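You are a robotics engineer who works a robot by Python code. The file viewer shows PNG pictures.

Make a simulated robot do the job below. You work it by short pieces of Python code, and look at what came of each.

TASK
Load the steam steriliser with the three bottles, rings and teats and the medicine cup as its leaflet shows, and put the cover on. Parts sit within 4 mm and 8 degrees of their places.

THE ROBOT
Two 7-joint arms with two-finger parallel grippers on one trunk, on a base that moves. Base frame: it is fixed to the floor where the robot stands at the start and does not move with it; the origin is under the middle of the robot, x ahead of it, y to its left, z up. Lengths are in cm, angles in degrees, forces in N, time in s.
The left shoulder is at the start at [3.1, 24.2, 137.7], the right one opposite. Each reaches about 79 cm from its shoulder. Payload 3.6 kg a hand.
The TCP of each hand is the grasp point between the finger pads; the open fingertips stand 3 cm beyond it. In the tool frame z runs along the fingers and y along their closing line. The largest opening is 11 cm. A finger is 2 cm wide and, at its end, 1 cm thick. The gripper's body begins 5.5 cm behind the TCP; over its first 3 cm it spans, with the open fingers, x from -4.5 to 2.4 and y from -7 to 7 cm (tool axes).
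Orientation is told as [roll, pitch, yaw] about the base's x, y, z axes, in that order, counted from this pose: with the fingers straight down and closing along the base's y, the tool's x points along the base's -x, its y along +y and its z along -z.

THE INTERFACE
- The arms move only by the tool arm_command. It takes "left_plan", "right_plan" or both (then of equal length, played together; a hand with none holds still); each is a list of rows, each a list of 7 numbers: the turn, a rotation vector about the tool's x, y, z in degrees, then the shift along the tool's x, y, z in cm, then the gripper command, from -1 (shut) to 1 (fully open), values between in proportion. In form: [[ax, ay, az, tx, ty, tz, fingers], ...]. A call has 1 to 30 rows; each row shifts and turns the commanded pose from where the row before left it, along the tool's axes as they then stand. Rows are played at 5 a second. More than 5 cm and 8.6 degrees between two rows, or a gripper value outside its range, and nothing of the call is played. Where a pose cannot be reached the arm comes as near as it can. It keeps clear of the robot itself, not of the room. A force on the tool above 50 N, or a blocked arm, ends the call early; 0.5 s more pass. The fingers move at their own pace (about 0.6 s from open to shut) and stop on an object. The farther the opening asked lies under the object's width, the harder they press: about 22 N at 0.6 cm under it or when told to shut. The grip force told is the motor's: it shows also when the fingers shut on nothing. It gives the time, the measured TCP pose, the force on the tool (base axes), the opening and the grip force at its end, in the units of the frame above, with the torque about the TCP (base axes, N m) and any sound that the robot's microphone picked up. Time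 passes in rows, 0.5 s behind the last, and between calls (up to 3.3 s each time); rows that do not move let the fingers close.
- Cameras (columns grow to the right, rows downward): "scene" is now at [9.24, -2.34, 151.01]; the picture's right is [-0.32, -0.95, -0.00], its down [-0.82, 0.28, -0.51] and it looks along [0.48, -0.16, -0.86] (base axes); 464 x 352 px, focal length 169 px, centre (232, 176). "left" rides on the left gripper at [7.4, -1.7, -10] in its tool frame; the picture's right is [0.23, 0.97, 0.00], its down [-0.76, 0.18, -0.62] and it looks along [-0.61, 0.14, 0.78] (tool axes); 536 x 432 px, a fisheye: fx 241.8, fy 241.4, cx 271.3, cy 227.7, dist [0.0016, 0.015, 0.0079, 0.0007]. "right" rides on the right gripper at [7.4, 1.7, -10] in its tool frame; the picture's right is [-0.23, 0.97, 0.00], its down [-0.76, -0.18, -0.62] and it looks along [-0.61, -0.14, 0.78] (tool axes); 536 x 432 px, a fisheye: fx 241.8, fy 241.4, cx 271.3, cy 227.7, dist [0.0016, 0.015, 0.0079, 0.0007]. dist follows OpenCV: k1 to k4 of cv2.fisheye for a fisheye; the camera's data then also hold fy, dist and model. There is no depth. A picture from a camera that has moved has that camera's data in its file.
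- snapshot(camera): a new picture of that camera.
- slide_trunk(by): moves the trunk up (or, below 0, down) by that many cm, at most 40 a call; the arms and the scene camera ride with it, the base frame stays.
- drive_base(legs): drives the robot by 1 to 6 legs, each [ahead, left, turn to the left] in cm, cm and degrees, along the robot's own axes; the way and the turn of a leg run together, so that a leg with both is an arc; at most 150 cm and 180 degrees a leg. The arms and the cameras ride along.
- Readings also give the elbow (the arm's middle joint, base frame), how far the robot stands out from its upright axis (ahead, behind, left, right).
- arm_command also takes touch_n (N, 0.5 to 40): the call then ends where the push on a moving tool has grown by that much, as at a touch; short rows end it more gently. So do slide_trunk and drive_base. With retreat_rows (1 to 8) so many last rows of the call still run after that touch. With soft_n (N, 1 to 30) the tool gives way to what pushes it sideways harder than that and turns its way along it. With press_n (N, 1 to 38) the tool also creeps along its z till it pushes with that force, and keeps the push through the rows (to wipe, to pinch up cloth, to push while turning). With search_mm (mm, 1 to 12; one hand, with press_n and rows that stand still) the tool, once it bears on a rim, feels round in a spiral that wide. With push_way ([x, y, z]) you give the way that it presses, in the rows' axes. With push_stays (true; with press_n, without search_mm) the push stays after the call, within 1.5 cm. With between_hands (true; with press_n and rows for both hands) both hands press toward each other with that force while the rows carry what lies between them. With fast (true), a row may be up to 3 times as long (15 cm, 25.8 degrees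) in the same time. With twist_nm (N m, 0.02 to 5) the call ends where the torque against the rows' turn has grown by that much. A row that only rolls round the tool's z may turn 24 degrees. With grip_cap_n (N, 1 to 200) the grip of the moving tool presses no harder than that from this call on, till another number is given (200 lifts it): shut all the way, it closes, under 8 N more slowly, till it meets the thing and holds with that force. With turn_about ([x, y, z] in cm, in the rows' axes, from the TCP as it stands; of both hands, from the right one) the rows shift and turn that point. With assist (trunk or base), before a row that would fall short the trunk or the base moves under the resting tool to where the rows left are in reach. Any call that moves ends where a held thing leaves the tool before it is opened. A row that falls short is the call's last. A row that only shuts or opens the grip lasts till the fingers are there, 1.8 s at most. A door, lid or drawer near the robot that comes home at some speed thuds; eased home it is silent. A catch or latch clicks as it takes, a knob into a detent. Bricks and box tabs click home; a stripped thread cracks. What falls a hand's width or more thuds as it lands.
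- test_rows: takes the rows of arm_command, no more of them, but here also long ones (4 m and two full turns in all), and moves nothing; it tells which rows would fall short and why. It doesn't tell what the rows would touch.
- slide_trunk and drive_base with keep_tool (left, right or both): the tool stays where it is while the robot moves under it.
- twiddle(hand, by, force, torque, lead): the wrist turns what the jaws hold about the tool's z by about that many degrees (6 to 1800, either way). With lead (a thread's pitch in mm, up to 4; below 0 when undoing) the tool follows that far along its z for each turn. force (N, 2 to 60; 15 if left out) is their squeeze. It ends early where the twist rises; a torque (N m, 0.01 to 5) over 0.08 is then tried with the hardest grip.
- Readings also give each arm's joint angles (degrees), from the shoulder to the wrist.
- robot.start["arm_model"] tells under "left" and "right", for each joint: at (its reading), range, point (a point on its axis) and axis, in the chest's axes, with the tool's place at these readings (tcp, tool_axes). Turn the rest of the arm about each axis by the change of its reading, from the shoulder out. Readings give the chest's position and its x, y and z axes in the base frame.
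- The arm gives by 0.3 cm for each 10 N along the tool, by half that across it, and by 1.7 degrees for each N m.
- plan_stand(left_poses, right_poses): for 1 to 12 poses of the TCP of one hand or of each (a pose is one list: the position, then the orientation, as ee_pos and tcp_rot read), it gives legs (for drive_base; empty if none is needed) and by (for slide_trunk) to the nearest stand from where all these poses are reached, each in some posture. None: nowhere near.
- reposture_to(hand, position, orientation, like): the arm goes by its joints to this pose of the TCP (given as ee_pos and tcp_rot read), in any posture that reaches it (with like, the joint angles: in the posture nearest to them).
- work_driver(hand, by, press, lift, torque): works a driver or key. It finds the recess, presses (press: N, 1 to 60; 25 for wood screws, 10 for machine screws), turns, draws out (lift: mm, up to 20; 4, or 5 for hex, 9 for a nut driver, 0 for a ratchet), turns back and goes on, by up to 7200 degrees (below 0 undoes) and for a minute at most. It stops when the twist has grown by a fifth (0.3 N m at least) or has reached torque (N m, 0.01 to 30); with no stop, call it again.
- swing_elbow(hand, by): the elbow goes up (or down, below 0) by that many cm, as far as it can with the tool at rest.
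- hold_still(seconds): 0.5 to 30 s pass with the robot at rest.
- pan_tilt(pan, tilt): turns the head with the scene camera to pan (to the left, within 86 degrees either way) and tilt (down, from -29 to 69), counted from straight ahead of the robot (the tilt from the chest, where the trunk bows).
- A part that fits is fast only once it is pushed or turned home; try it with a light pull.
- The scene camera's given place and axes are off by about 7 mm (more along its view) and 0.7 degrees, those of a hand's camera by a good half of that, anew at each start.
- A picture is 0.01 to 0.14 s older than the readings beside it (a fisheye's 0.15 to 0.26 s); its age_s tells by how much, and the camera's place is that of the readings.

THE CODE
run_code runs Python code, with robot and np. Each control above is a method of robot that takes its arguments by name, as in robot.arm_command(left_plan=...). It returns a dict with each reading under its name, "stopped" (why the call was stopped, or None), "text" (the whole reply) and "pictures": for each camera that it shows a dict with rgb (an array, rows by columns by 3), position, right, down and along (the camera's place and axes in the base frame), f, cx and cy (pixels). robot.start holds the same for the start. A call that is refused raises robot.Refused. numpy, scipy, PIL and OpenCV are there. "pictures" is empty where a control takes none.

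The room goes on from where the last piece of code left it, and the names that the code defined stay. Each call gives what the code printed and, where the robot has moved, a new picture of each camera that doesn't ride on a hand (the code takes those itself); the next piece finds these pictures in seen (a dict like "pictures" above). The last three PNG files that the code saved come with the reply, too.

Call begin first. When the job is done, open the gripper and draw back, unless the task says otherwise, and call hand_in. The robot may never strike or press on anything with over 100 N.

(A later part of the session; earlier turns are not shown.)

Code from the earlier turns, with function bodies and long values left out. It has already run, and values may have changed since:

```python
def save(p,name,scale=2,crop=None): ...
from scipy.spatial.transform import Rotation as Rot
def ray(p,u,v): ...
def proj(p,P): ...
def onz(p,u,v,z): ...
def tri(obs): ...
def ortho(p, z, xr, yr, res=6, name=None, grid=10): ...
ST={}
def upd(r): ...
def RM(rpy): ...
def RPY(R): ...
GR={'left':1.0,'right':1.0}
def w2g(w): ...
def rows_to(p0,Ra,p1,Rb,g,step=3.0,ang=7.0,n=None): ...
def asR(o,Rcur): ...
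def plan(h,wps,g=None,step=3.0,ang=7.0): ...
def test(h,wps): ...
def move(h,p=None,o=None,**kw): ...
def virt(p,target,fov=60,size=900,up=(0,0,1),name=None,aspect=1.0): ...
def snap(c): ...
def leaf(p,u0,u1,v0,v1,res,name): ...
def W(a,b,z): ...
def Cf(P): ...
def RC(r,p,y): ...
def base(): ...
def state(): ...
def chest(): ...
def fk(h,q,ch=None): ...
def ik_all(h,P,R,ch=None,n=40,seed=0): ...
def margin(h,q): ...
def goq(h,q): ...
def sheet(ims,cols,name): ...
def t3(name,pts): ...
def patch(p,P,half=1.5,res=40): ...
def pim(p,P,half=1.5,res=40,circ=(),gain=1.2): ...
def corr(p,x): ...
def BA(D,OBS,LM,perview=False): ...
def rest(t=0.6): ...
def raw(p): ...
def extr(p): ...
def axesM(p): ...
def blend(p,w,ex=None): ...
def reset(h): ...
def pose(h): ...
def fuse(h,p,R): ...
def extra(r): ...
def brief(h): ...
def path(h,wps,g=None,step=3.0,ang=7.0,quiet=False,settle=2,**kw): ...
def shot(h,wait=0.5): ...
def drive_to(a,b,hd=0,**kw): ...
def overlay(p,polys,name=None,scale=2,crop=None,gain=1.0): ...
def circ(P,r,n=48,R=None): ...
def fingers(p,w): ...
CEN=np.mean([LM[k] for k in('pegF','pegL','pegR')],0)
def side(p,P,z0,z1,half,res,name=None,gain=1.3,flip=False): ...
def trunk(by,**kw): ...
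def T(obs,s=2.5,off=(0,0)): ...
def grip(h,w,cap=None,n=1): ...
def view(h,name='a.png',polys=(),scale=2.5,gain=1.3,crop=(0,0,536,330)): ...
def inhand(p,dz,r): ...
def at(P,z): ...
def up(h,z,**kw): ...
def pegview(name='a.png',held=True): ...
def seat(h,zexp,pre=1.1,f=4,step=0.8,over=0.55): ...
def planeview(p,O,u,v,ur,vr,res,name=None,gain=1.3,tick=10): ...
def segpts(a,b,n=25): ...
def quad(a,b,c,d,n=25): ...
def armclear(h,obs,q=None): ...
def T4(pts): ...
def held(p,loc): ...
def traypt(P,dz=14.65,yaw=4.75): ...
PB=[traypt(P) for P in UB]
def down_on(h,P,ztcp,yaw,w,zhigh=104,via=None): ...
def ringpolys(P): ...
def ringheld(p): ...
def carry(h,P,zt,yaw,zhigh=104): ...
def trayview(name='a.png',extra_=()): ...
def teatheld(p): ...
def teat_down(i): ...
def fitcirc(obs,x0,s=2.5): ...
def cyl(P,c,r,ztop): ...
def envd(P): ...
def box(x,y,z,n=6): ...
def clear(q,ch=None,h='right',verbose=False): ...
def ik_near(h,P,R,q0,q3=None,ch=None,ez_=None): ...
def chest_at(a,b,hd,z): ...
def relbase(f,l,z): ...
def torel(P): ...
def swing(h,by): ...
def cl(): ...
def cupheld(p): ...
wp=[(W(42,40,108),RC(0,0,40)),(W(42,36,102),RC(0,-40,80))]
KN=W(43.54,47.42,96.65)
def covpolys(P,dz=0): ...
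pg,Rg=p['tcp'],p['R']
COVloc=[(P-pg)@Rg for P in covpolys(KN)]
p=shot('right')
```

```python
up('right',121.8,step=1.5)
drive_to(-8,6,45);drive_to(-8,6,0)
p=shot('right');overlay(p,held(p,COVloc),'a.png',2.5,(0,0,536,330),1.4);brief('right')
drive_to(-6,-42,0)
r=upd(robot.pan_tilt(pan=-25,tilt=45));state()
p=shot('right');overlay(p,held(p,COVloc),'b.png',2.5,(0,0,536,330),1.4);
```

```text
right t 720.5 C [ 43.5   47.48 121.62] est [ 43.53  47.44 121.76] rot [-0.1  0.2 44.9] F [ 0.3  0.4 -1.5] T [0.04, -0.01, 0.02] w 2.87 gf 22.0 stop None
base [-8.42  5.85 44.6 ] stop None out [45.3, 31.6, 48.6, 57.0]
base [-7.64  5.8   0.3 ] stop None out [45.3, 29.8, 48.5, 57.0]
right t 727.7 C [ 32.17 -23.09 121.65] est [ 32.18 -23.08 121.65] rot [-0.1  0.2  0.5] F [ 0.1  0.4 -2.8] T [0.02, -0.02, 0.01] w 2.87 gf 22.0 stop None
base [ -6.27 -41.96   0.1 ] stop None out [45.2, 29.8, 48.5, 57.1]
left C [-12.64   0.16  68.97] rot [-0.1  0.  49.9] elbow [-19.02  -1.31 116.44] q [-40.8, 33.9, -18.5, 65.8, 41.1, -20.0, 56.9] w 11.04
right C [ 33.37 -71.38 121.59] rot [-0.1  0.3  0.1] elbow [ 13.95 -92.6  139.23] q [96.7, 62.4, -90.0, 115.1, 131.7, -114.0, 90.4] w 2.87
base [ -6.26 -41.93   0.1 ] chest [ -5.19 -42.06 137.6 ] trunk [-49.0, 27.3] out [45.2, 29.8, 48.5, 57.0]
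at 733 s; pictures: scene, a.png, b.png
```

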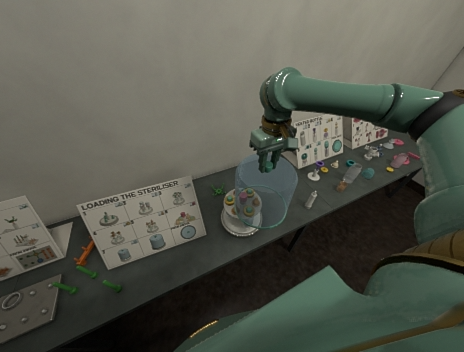

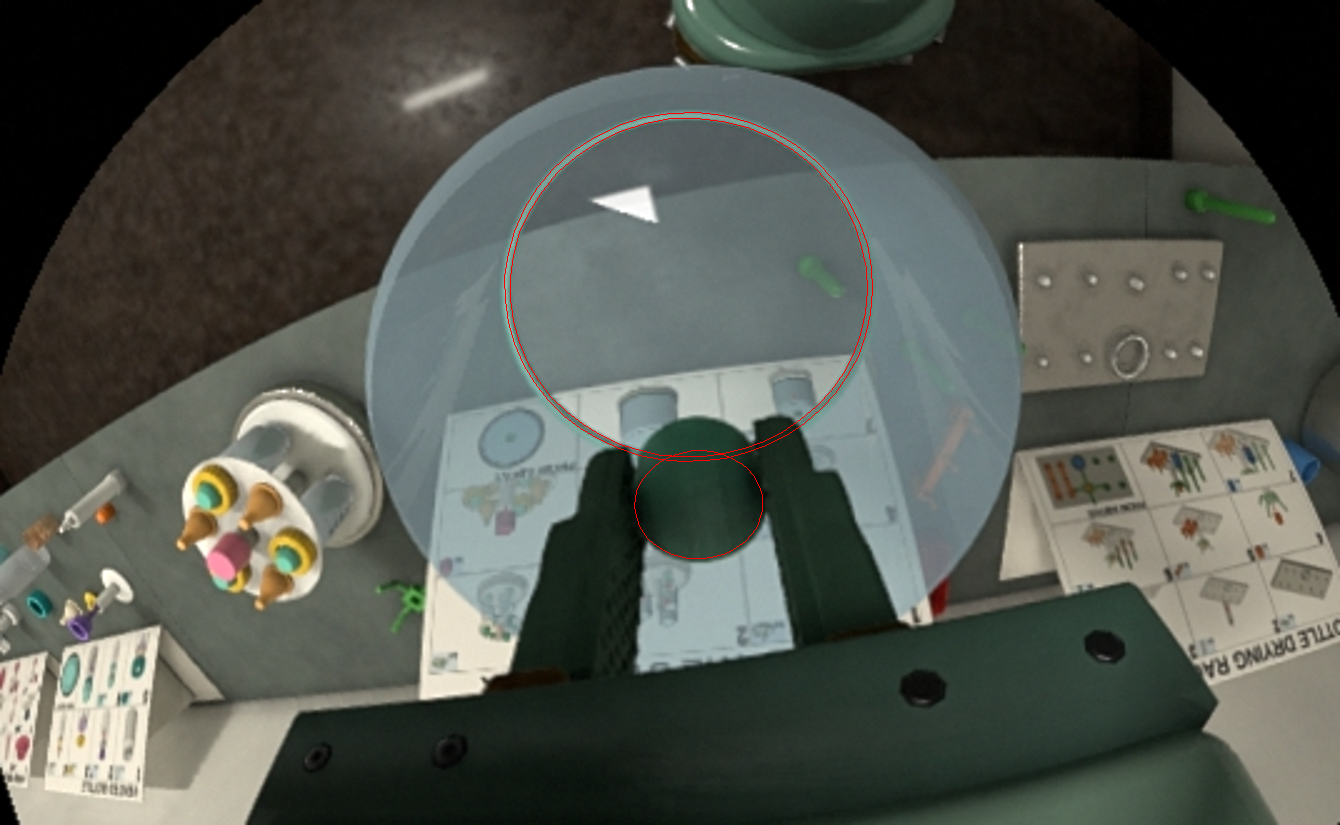

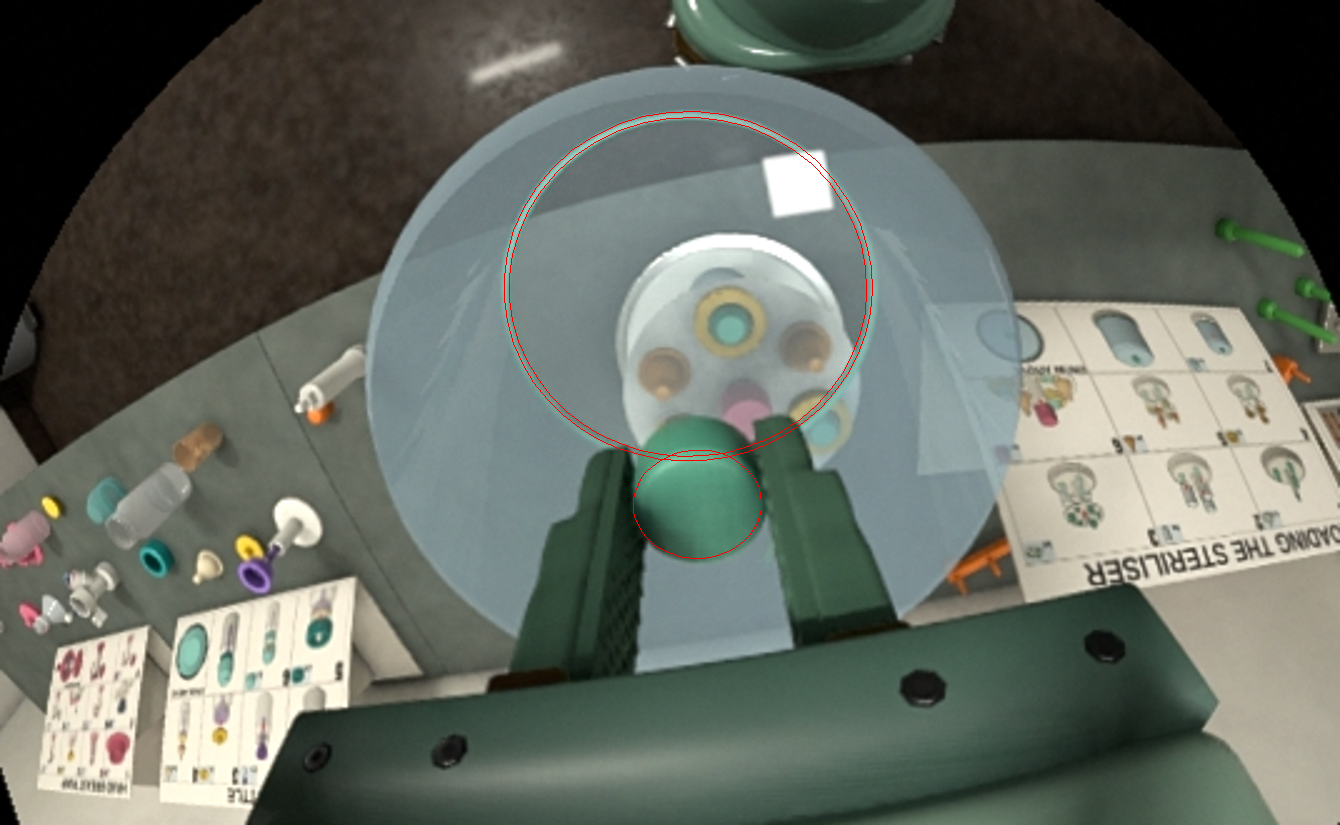

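```python
Rc=Rot.from_euler('z',-45,degrees=True).as_matrix()@Rg
rimloc=(at(KN,76.05)-pg)@Rg;print(rimloc)
SC=W(43.09,-69.46,0)
def cov_tcp(zrim,c=None): return at(SC if c is None else c,zrim)-Rc@rimloc
test('right',[(cov_tcp(100),Rc),(cov_tcp(79),None)])
move('right',cov_tcp(100),Rc,step=1.5)
move('right',cov_tcp(92.5),Rc,touch_n=3,step=0.8)
def covview(z):
    p=shot('right');overlay(p,held(p,COVloc[1:])+[circ(at(SC,z),8.6 if z>85 else 9.25)],'a.png',3.5,(150,10,420,230),1.3)
    sheet([pim(p,at(SC,z),11.5,30,(8.6 if z>85 else 9.25,10.3),1.3),pim(p,at(SC,(p['tcp']+p['R']@rimloc)[2]+.15),11.5,30,(9.45,),1.3)],2,'b.png');return p
p=covview(91.1)
```

```text
[-0.03  0.   21.59]
   >> every row is in reach
right t 735.6 C [ 43.25 -69.5  121.75] est [ 43.17 -69.48 121.67] rot [-0.1  0.3  0.1] F [-0.  -0.4 -1.2] T [0.0, -0.03, -0.01] w 2.87 gf 22.1 stop None
right t 739.1 C [ 43.14 -69.35 114.02] est [ 43.11 -69.42 114.07] rot [-0.1  0.1 -0.2] F [ 0.8  0.2 -1.4] T [0.01, -0.02, -0.02] w 2.87 gf 21.6 stop None
at 740 s; pictures: scene, a.png, b.png
```

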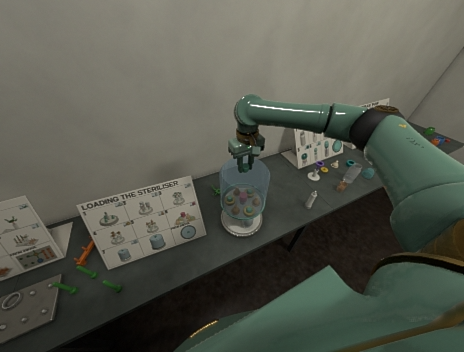

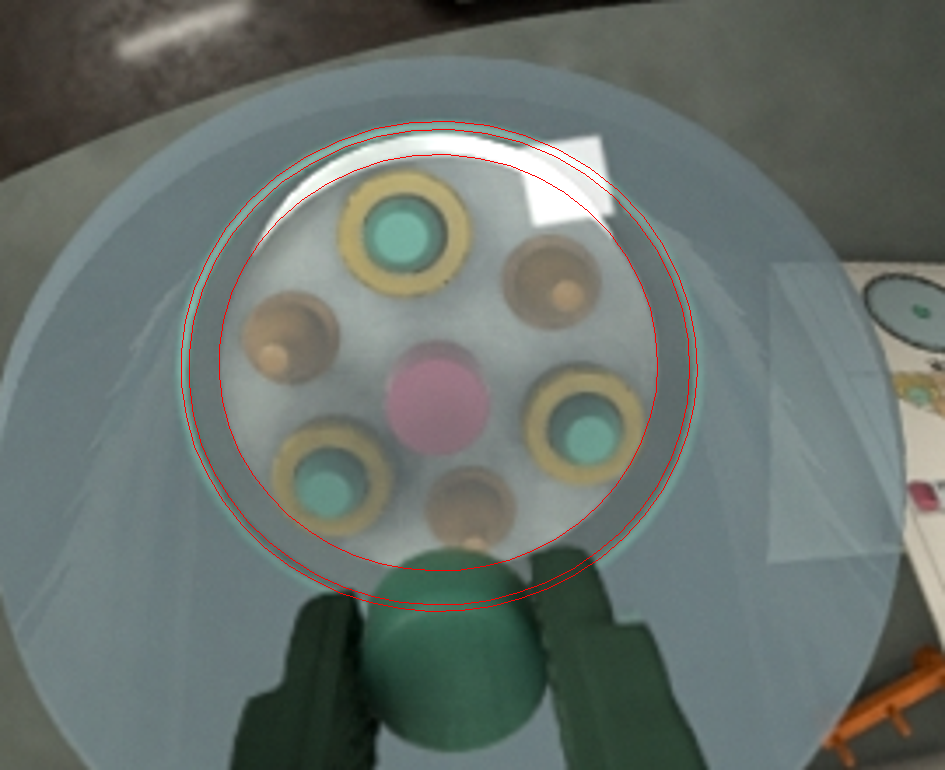

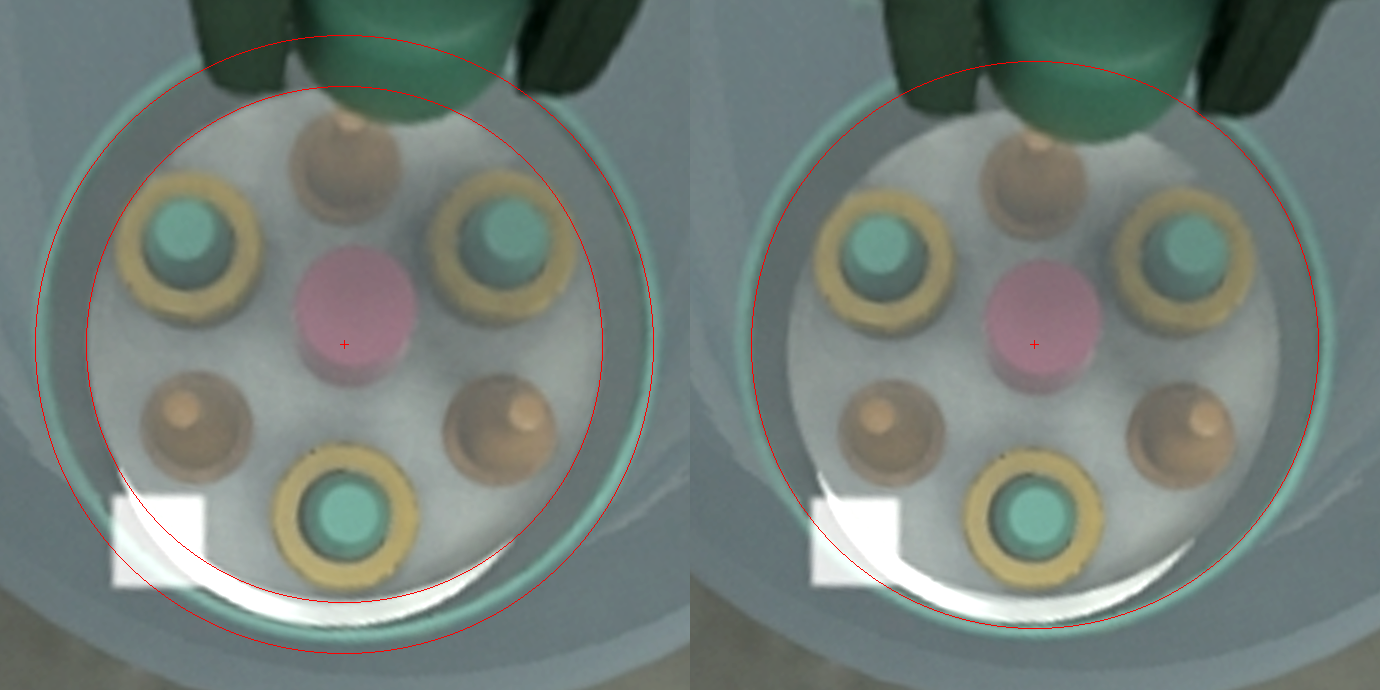

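```python
move('right',cov_tcp(81.0),Rc,touch_n=2.5,step=0.6)
p=covview(79.8)
```

```text
right t 744.8 C [ 43.09 -69.4  102.68] est [ 43.09 -69.44 102.62] rot [ 0.   0.1 -0.2] F [-0.1  0.2 -2.4] T [0.0, -0.01, 0.0] w 2.87 gf 22.1 stop None
at 745 s; pictures: scene, a.png, b.png
```

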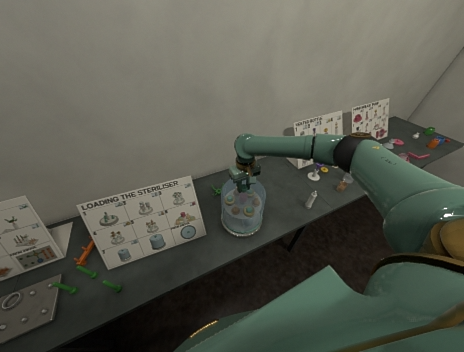

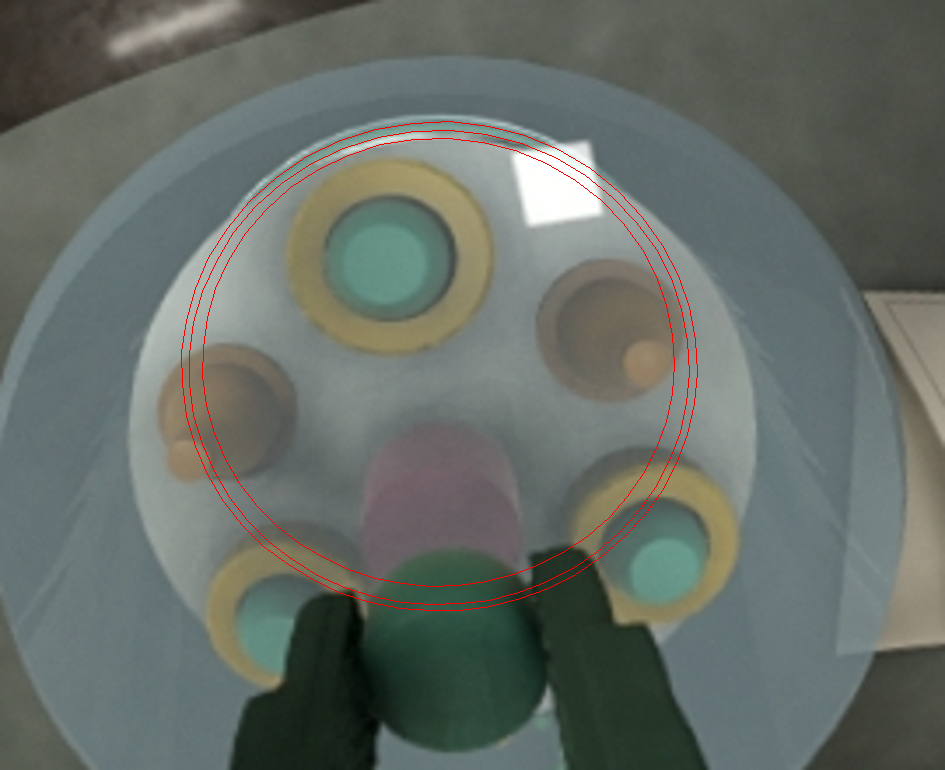

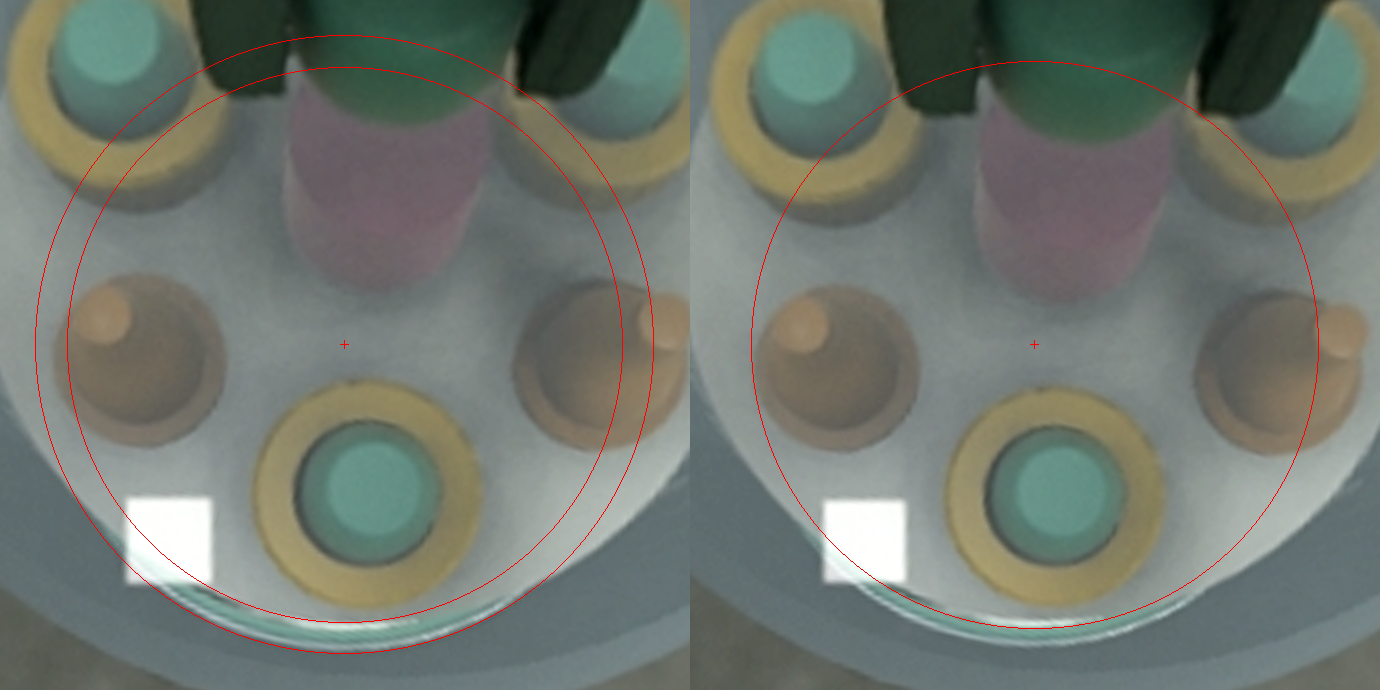

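```python
move('right',cov_tcp(78.7),Rc,touch_n=7,step=0.15)
rest(1.0);brief('right');print('rim z',ST['right_ee_pos'][2]-21.59)
```

```text
>> stopped in row 14 (right hand): the force on the tool changed by as much as was asked; the commanded pose now lies on the row's line, as far along as the tool got
right t 748.7 C [ 43.14 -69.42 101.07] est [ 43.14 -69.42 101.07] rot [ 0.   0.2 -0.2] F [-0.5 -0.8 -1.3] T [0.03, 0.06, 0.01] w 2.87 gf 22.1 stop stopped in row 14 (right hand): the force on the tool changed by as much as was asked; the commanded pose now lies on the row's line, as far along as the tool got
right t 749.7 C [ 43.14 -69.41 101.07] est [ 43.14 -69.42 101.07] rot [ 0.   0.2 -0.2] F [ 0.  -0.6 -1.6] T [0.02, 0.06, -0.01] w 2.87 gf 22.0 stop None
rim z 79.47999999999999
at 750 s; pictures: scene
```

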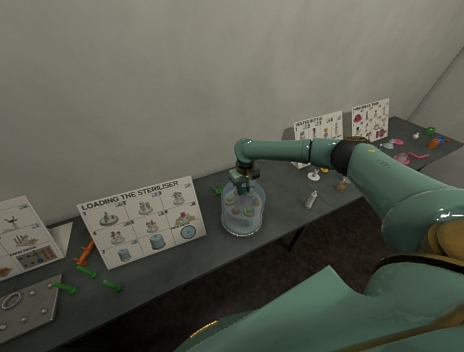

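```python
r=upd(robot.arm_command(right_plan=[[0,0,0,0,0,0,GR['right']]]*10,press_n=12));extra(r);reset('right');brief('right');print('rim z',ST['right_ee_pos'][2]-21.59)
rest(1.0);brief('right')
```

```text
right t 751.9 C [ 43.17 -69.46 101.05] est [ 43.17 -69.46 101.05] rot [ 0.   0.2 -0.2] F [ 0.2 -1.6  9.3] T [0.07, 0.19, -0.03] w 2.87 gf 22.0 stop None
rim z 79.46
right t 752.9 C [ 43.17 -69.46 101.05] est [ 43.17 -69.46 101.05] rot [ 0.   0.2 -0.2] F [ 1.  -1.1  9.5] T [0.07, 0.18, 0.0] w 2.87 gf 22.0 stop None
at 753 s; pictures: scene
```

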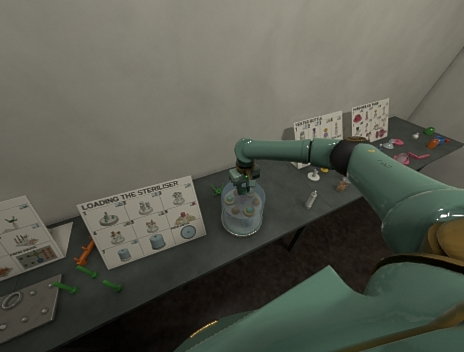

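```python
up('right',pose('right')[0][2]+0.25,step=0.15)
grip('right',5.5);up('right',105,step=1);up('right',114)
move('right',W(49,-68,114),RC(0,0,0),g=1)
p=view('right','a.png',[circ(at(SC,100.05),1.4),circ(at(SC,79.4),10.3)]+PB,2.5,1.3)
move('right',W(42,-70,120),RC(0,0,0))
trunk(-10);drive_to(-19,-42)
wp=[(W(22,-72,102),RC(0,-30,0)),(W(22,-74,88),RC(0,-62,12))]
if 'every row' in test('right',wp)['text']:
    path('right',wp);V3=shot('right');side(V3,CEN,72,96,13,46,'b.png');save(V3,'c.png',2.5,(60,0,480,300))
```

```text
right t 753.8 C [ 43.12 -69.45 101.05] est [ 43.15 -69.46 101.17] rot [ 0.   0.1 -0.1] F [0.6 0.5 4. ] T [-0.17, -0.12, -0.01] w 2.87 gf 22.2 stop None
right t 754.8 C [ 43.05 -69.62 100.91] est [ 43.15 -69.46 101.17] rot [ 0.   0.1 -0.2] F [ 0.3 -0.   0.2] T [0.03, 0.02, 0.03] w 5.41 gf 0.1 stop None
right t 756.2 C [ 43.02 -69.58 104.56] est [ 43.02 -69.58 104.56] rot [ 0.   0.1 -0.2] F [0.6 0.7 0.5] T [0.0, 0.01, -0.02] w 5.41 gf 0.0 stop None
right t 757.7 C [ 42.93 -69.41 113.87] est [ 42.98 -69.5  113.94] rot [ 0.   0.1 -0.2] F [-0.3 -0.4 -0.1] T [-0.05, 0.04, 0.04] w 5.41 gf 0.0 stop None
right t 759.2 C [ 49.05 -68.09 113.97] est [ 49.02 -68.03 113.99] rot [-0.2  0.2 -0.2] F [-0.1 -0.  -0.1] T [-0.03, -0.01, -0.03] w 10.94 gf 0.0 stop None
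right t 761.2 C [ 42.05 -69.9  119.98] est [ 42.01 -69.97 120.  ] rot [-0.2 -0.1 -0.2] F [-0.5 -0.5  0.1] T [0.01, -0.02, 0.01] w 10.94 gf 0.1 stop None
left C [-12.63   0.23  59.19] rot [-0.1  0.  49.9] elbow [-18.31  -2.   106.54] q [-40.0, 31.8, -15.3, 64.8, 44.1, -18.7, 49.8] w 11.04
right C [ 42.09 -69.96 110.05] rot [-0.2 -0.1 -0.2] elbow [ 20.31 -88.94 128.57] q [97.4, 51.8, -91.4, 98.3, 127.5, -110.4, 82.6] w 10.94
base [ -6.27 -41.94   0.1 ] chest [ -3.45 -42.09 127.67] trunk [-39.0, 37.3] out [53.6, 29.8, 47.8, 53.5]
base [-19.09 -41.86   0.  ] stop None out [53.7, 31.5, 47.8, 53.5]
   >> every row is in reach
right t 768.4 C [ 21.86 -73.92  88.08] est [ 21.93 -73.96  88.04] rot [ -0.1 -61.8  12. ] F [-0.1  0.2 -0.5] T [-0.01, -0.01, 0.0] w 10.94 gf 0.1 stop None
at 769 s; pictures: scene, a.png, b.png, c.png
```

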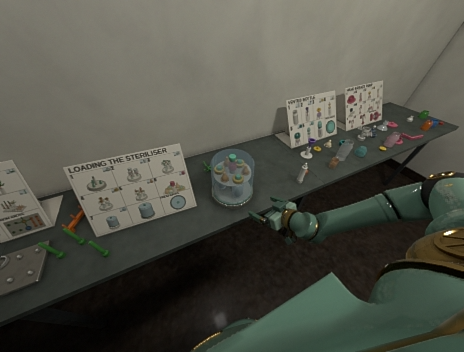

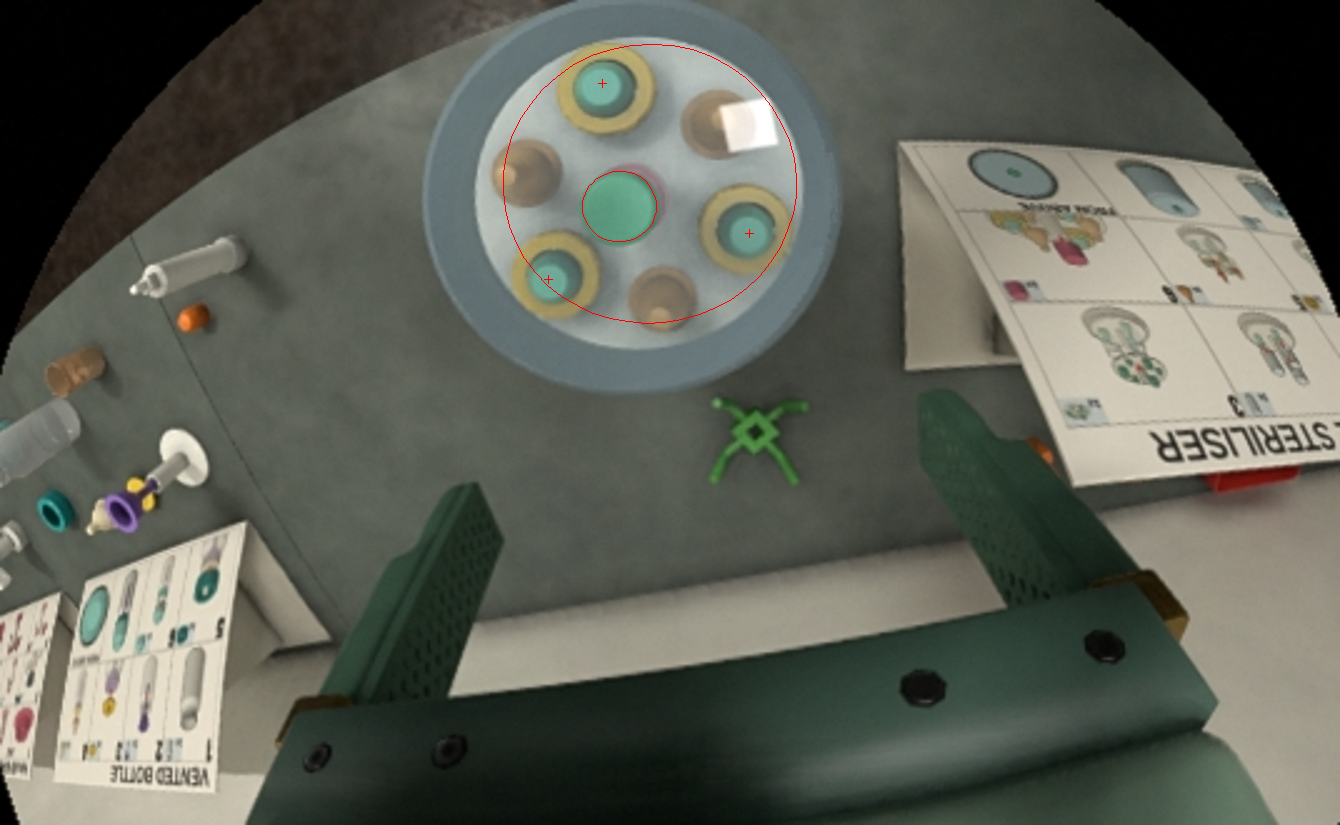

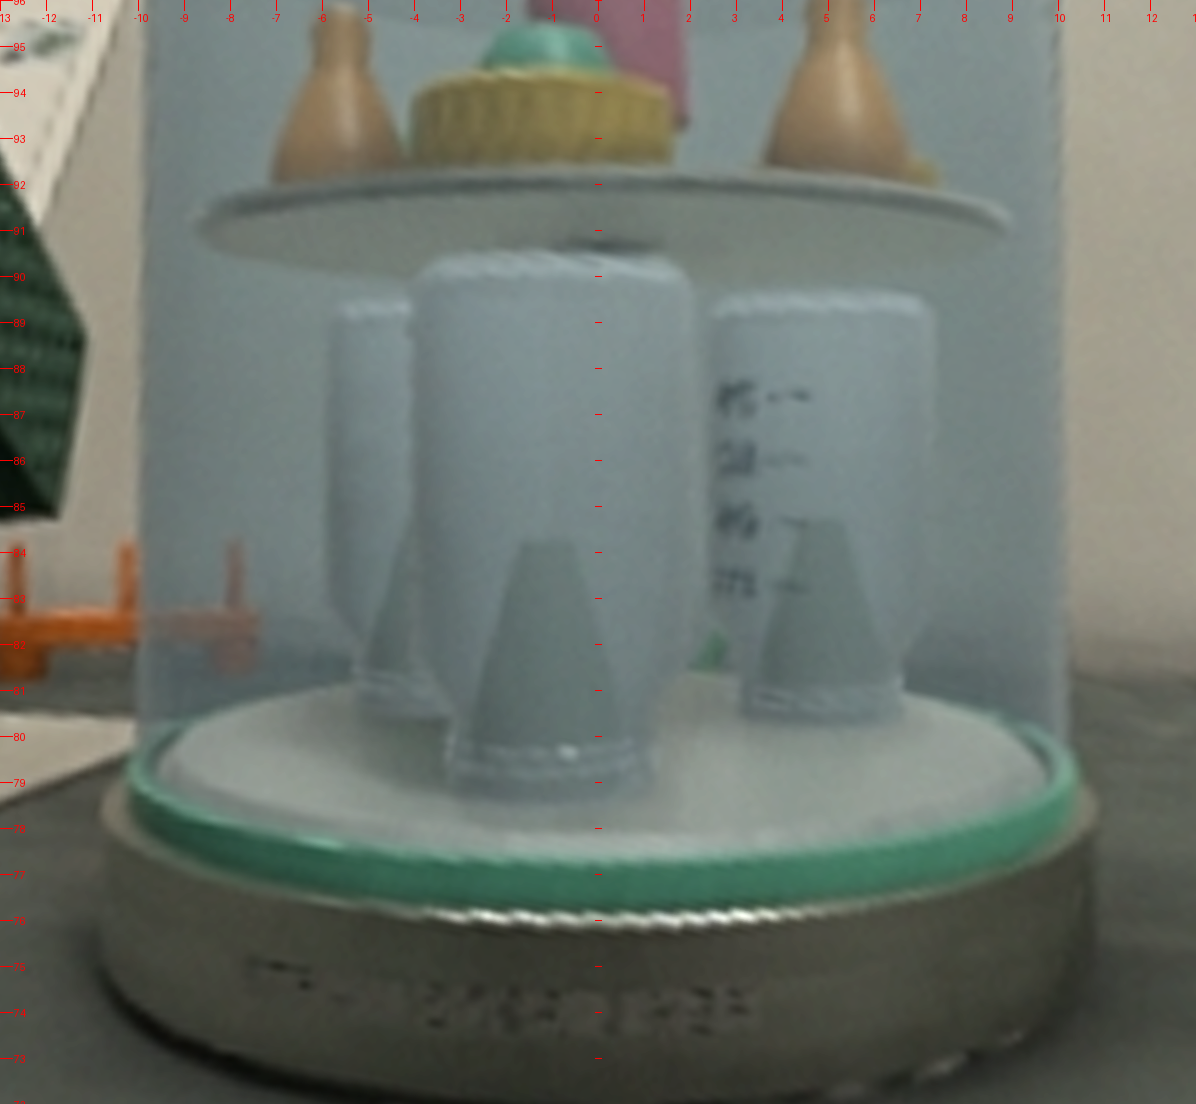

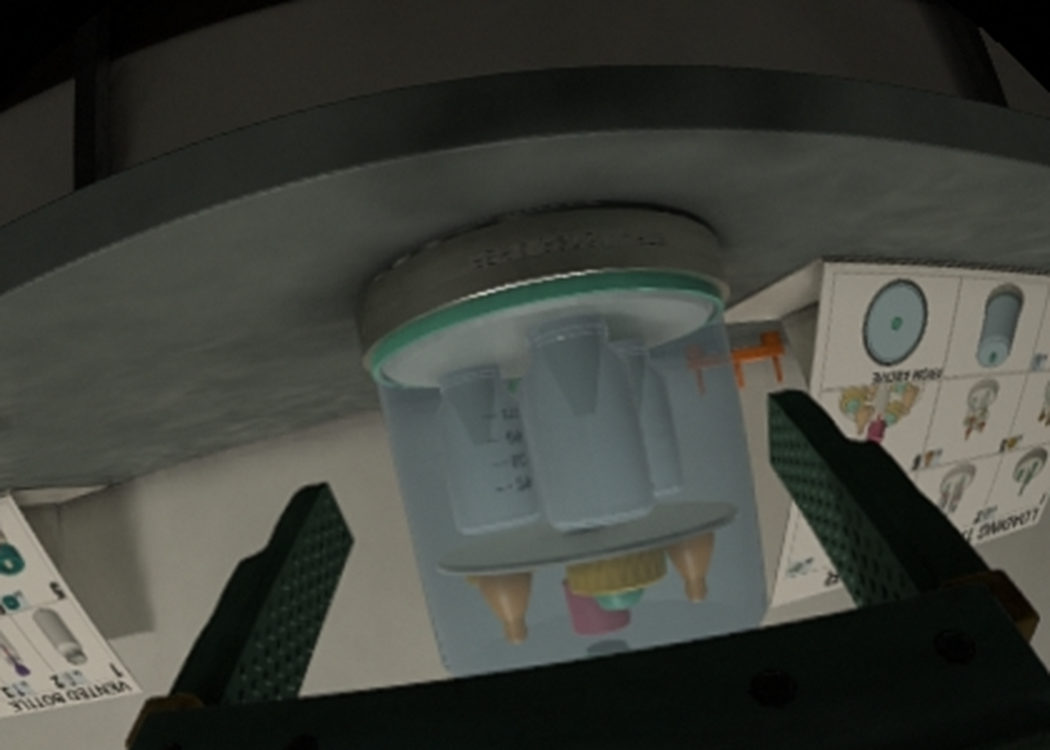

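```python
path('right',[(W(18,-74,100),RC(0,-30,5)),(W(16,-72,110),RC(0,0,0))],g=1)
r=upd(robot.pan_tilt(pan=22,tilt=40));rest(1.0)
sc=snap('scene');save(sc,'a.png',3);state()
```

```text
right t 771.4 C [ 15.96 -72.04 109.9 ] est [ 15.99 -72.01 109.97] rot [0. 0. 0.] F [0.  0.3 0.2] T [0.01, -0.02, 0.01] w 10.94 gf 0.1 stop None
left C [-25.23   0.24  59.04] rot [-0.1  0.  49.8] elbow [-30.86  -2.14 106.46] q [-39.5, 31.8, -15.9, 64.0, 44.5, -18.4, 49.4] w 11.04
right C [ 16.01 -72.12 109.92] rot [-0.1  0.  -0.1] elbow [ -1.72 -94.78 127.51] q [91.1, 71.6, -83.8, 129.7, 128.6, -113.8, 95.6] w 10.94
base [-19.08 -41.86   0.  ] chest [-16.19 -42.1  127.91] trunk [-39.1, 37.2] out [40.5, 31.5, 47.8, 59.4]
at 774 s; pictures: scene, a.png
```

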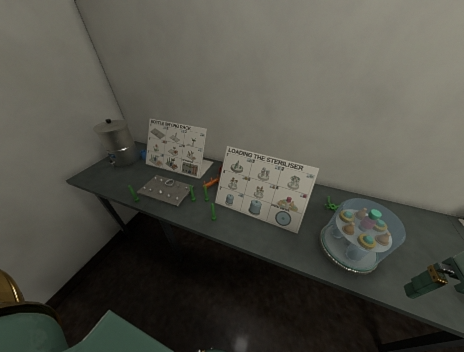

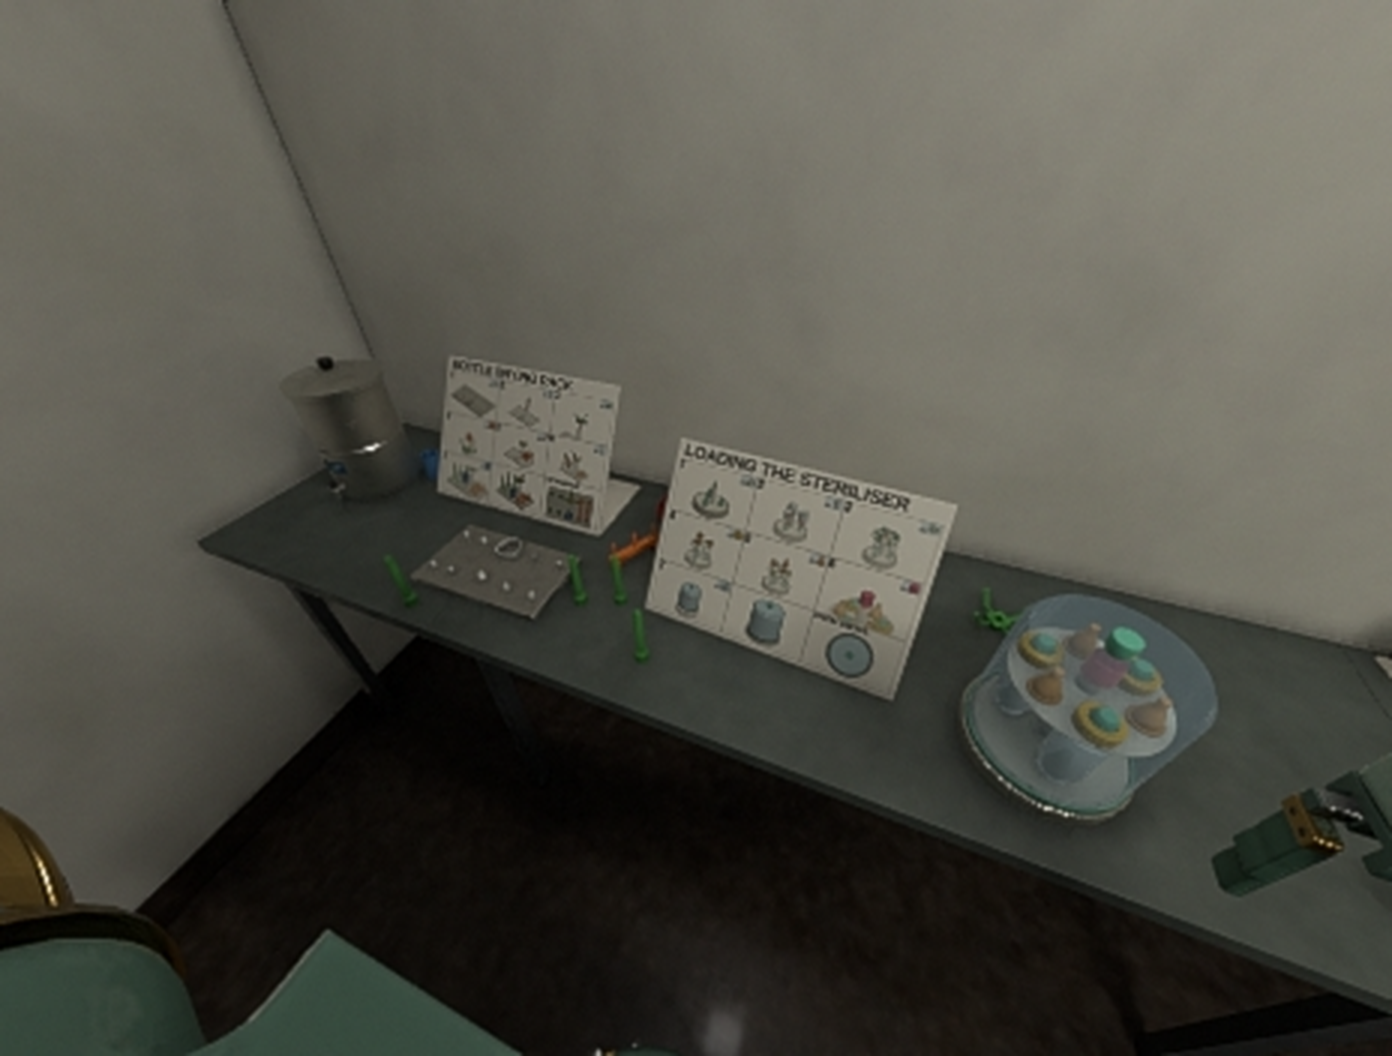

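Request:
hand_in()

```text
Handed in.
```

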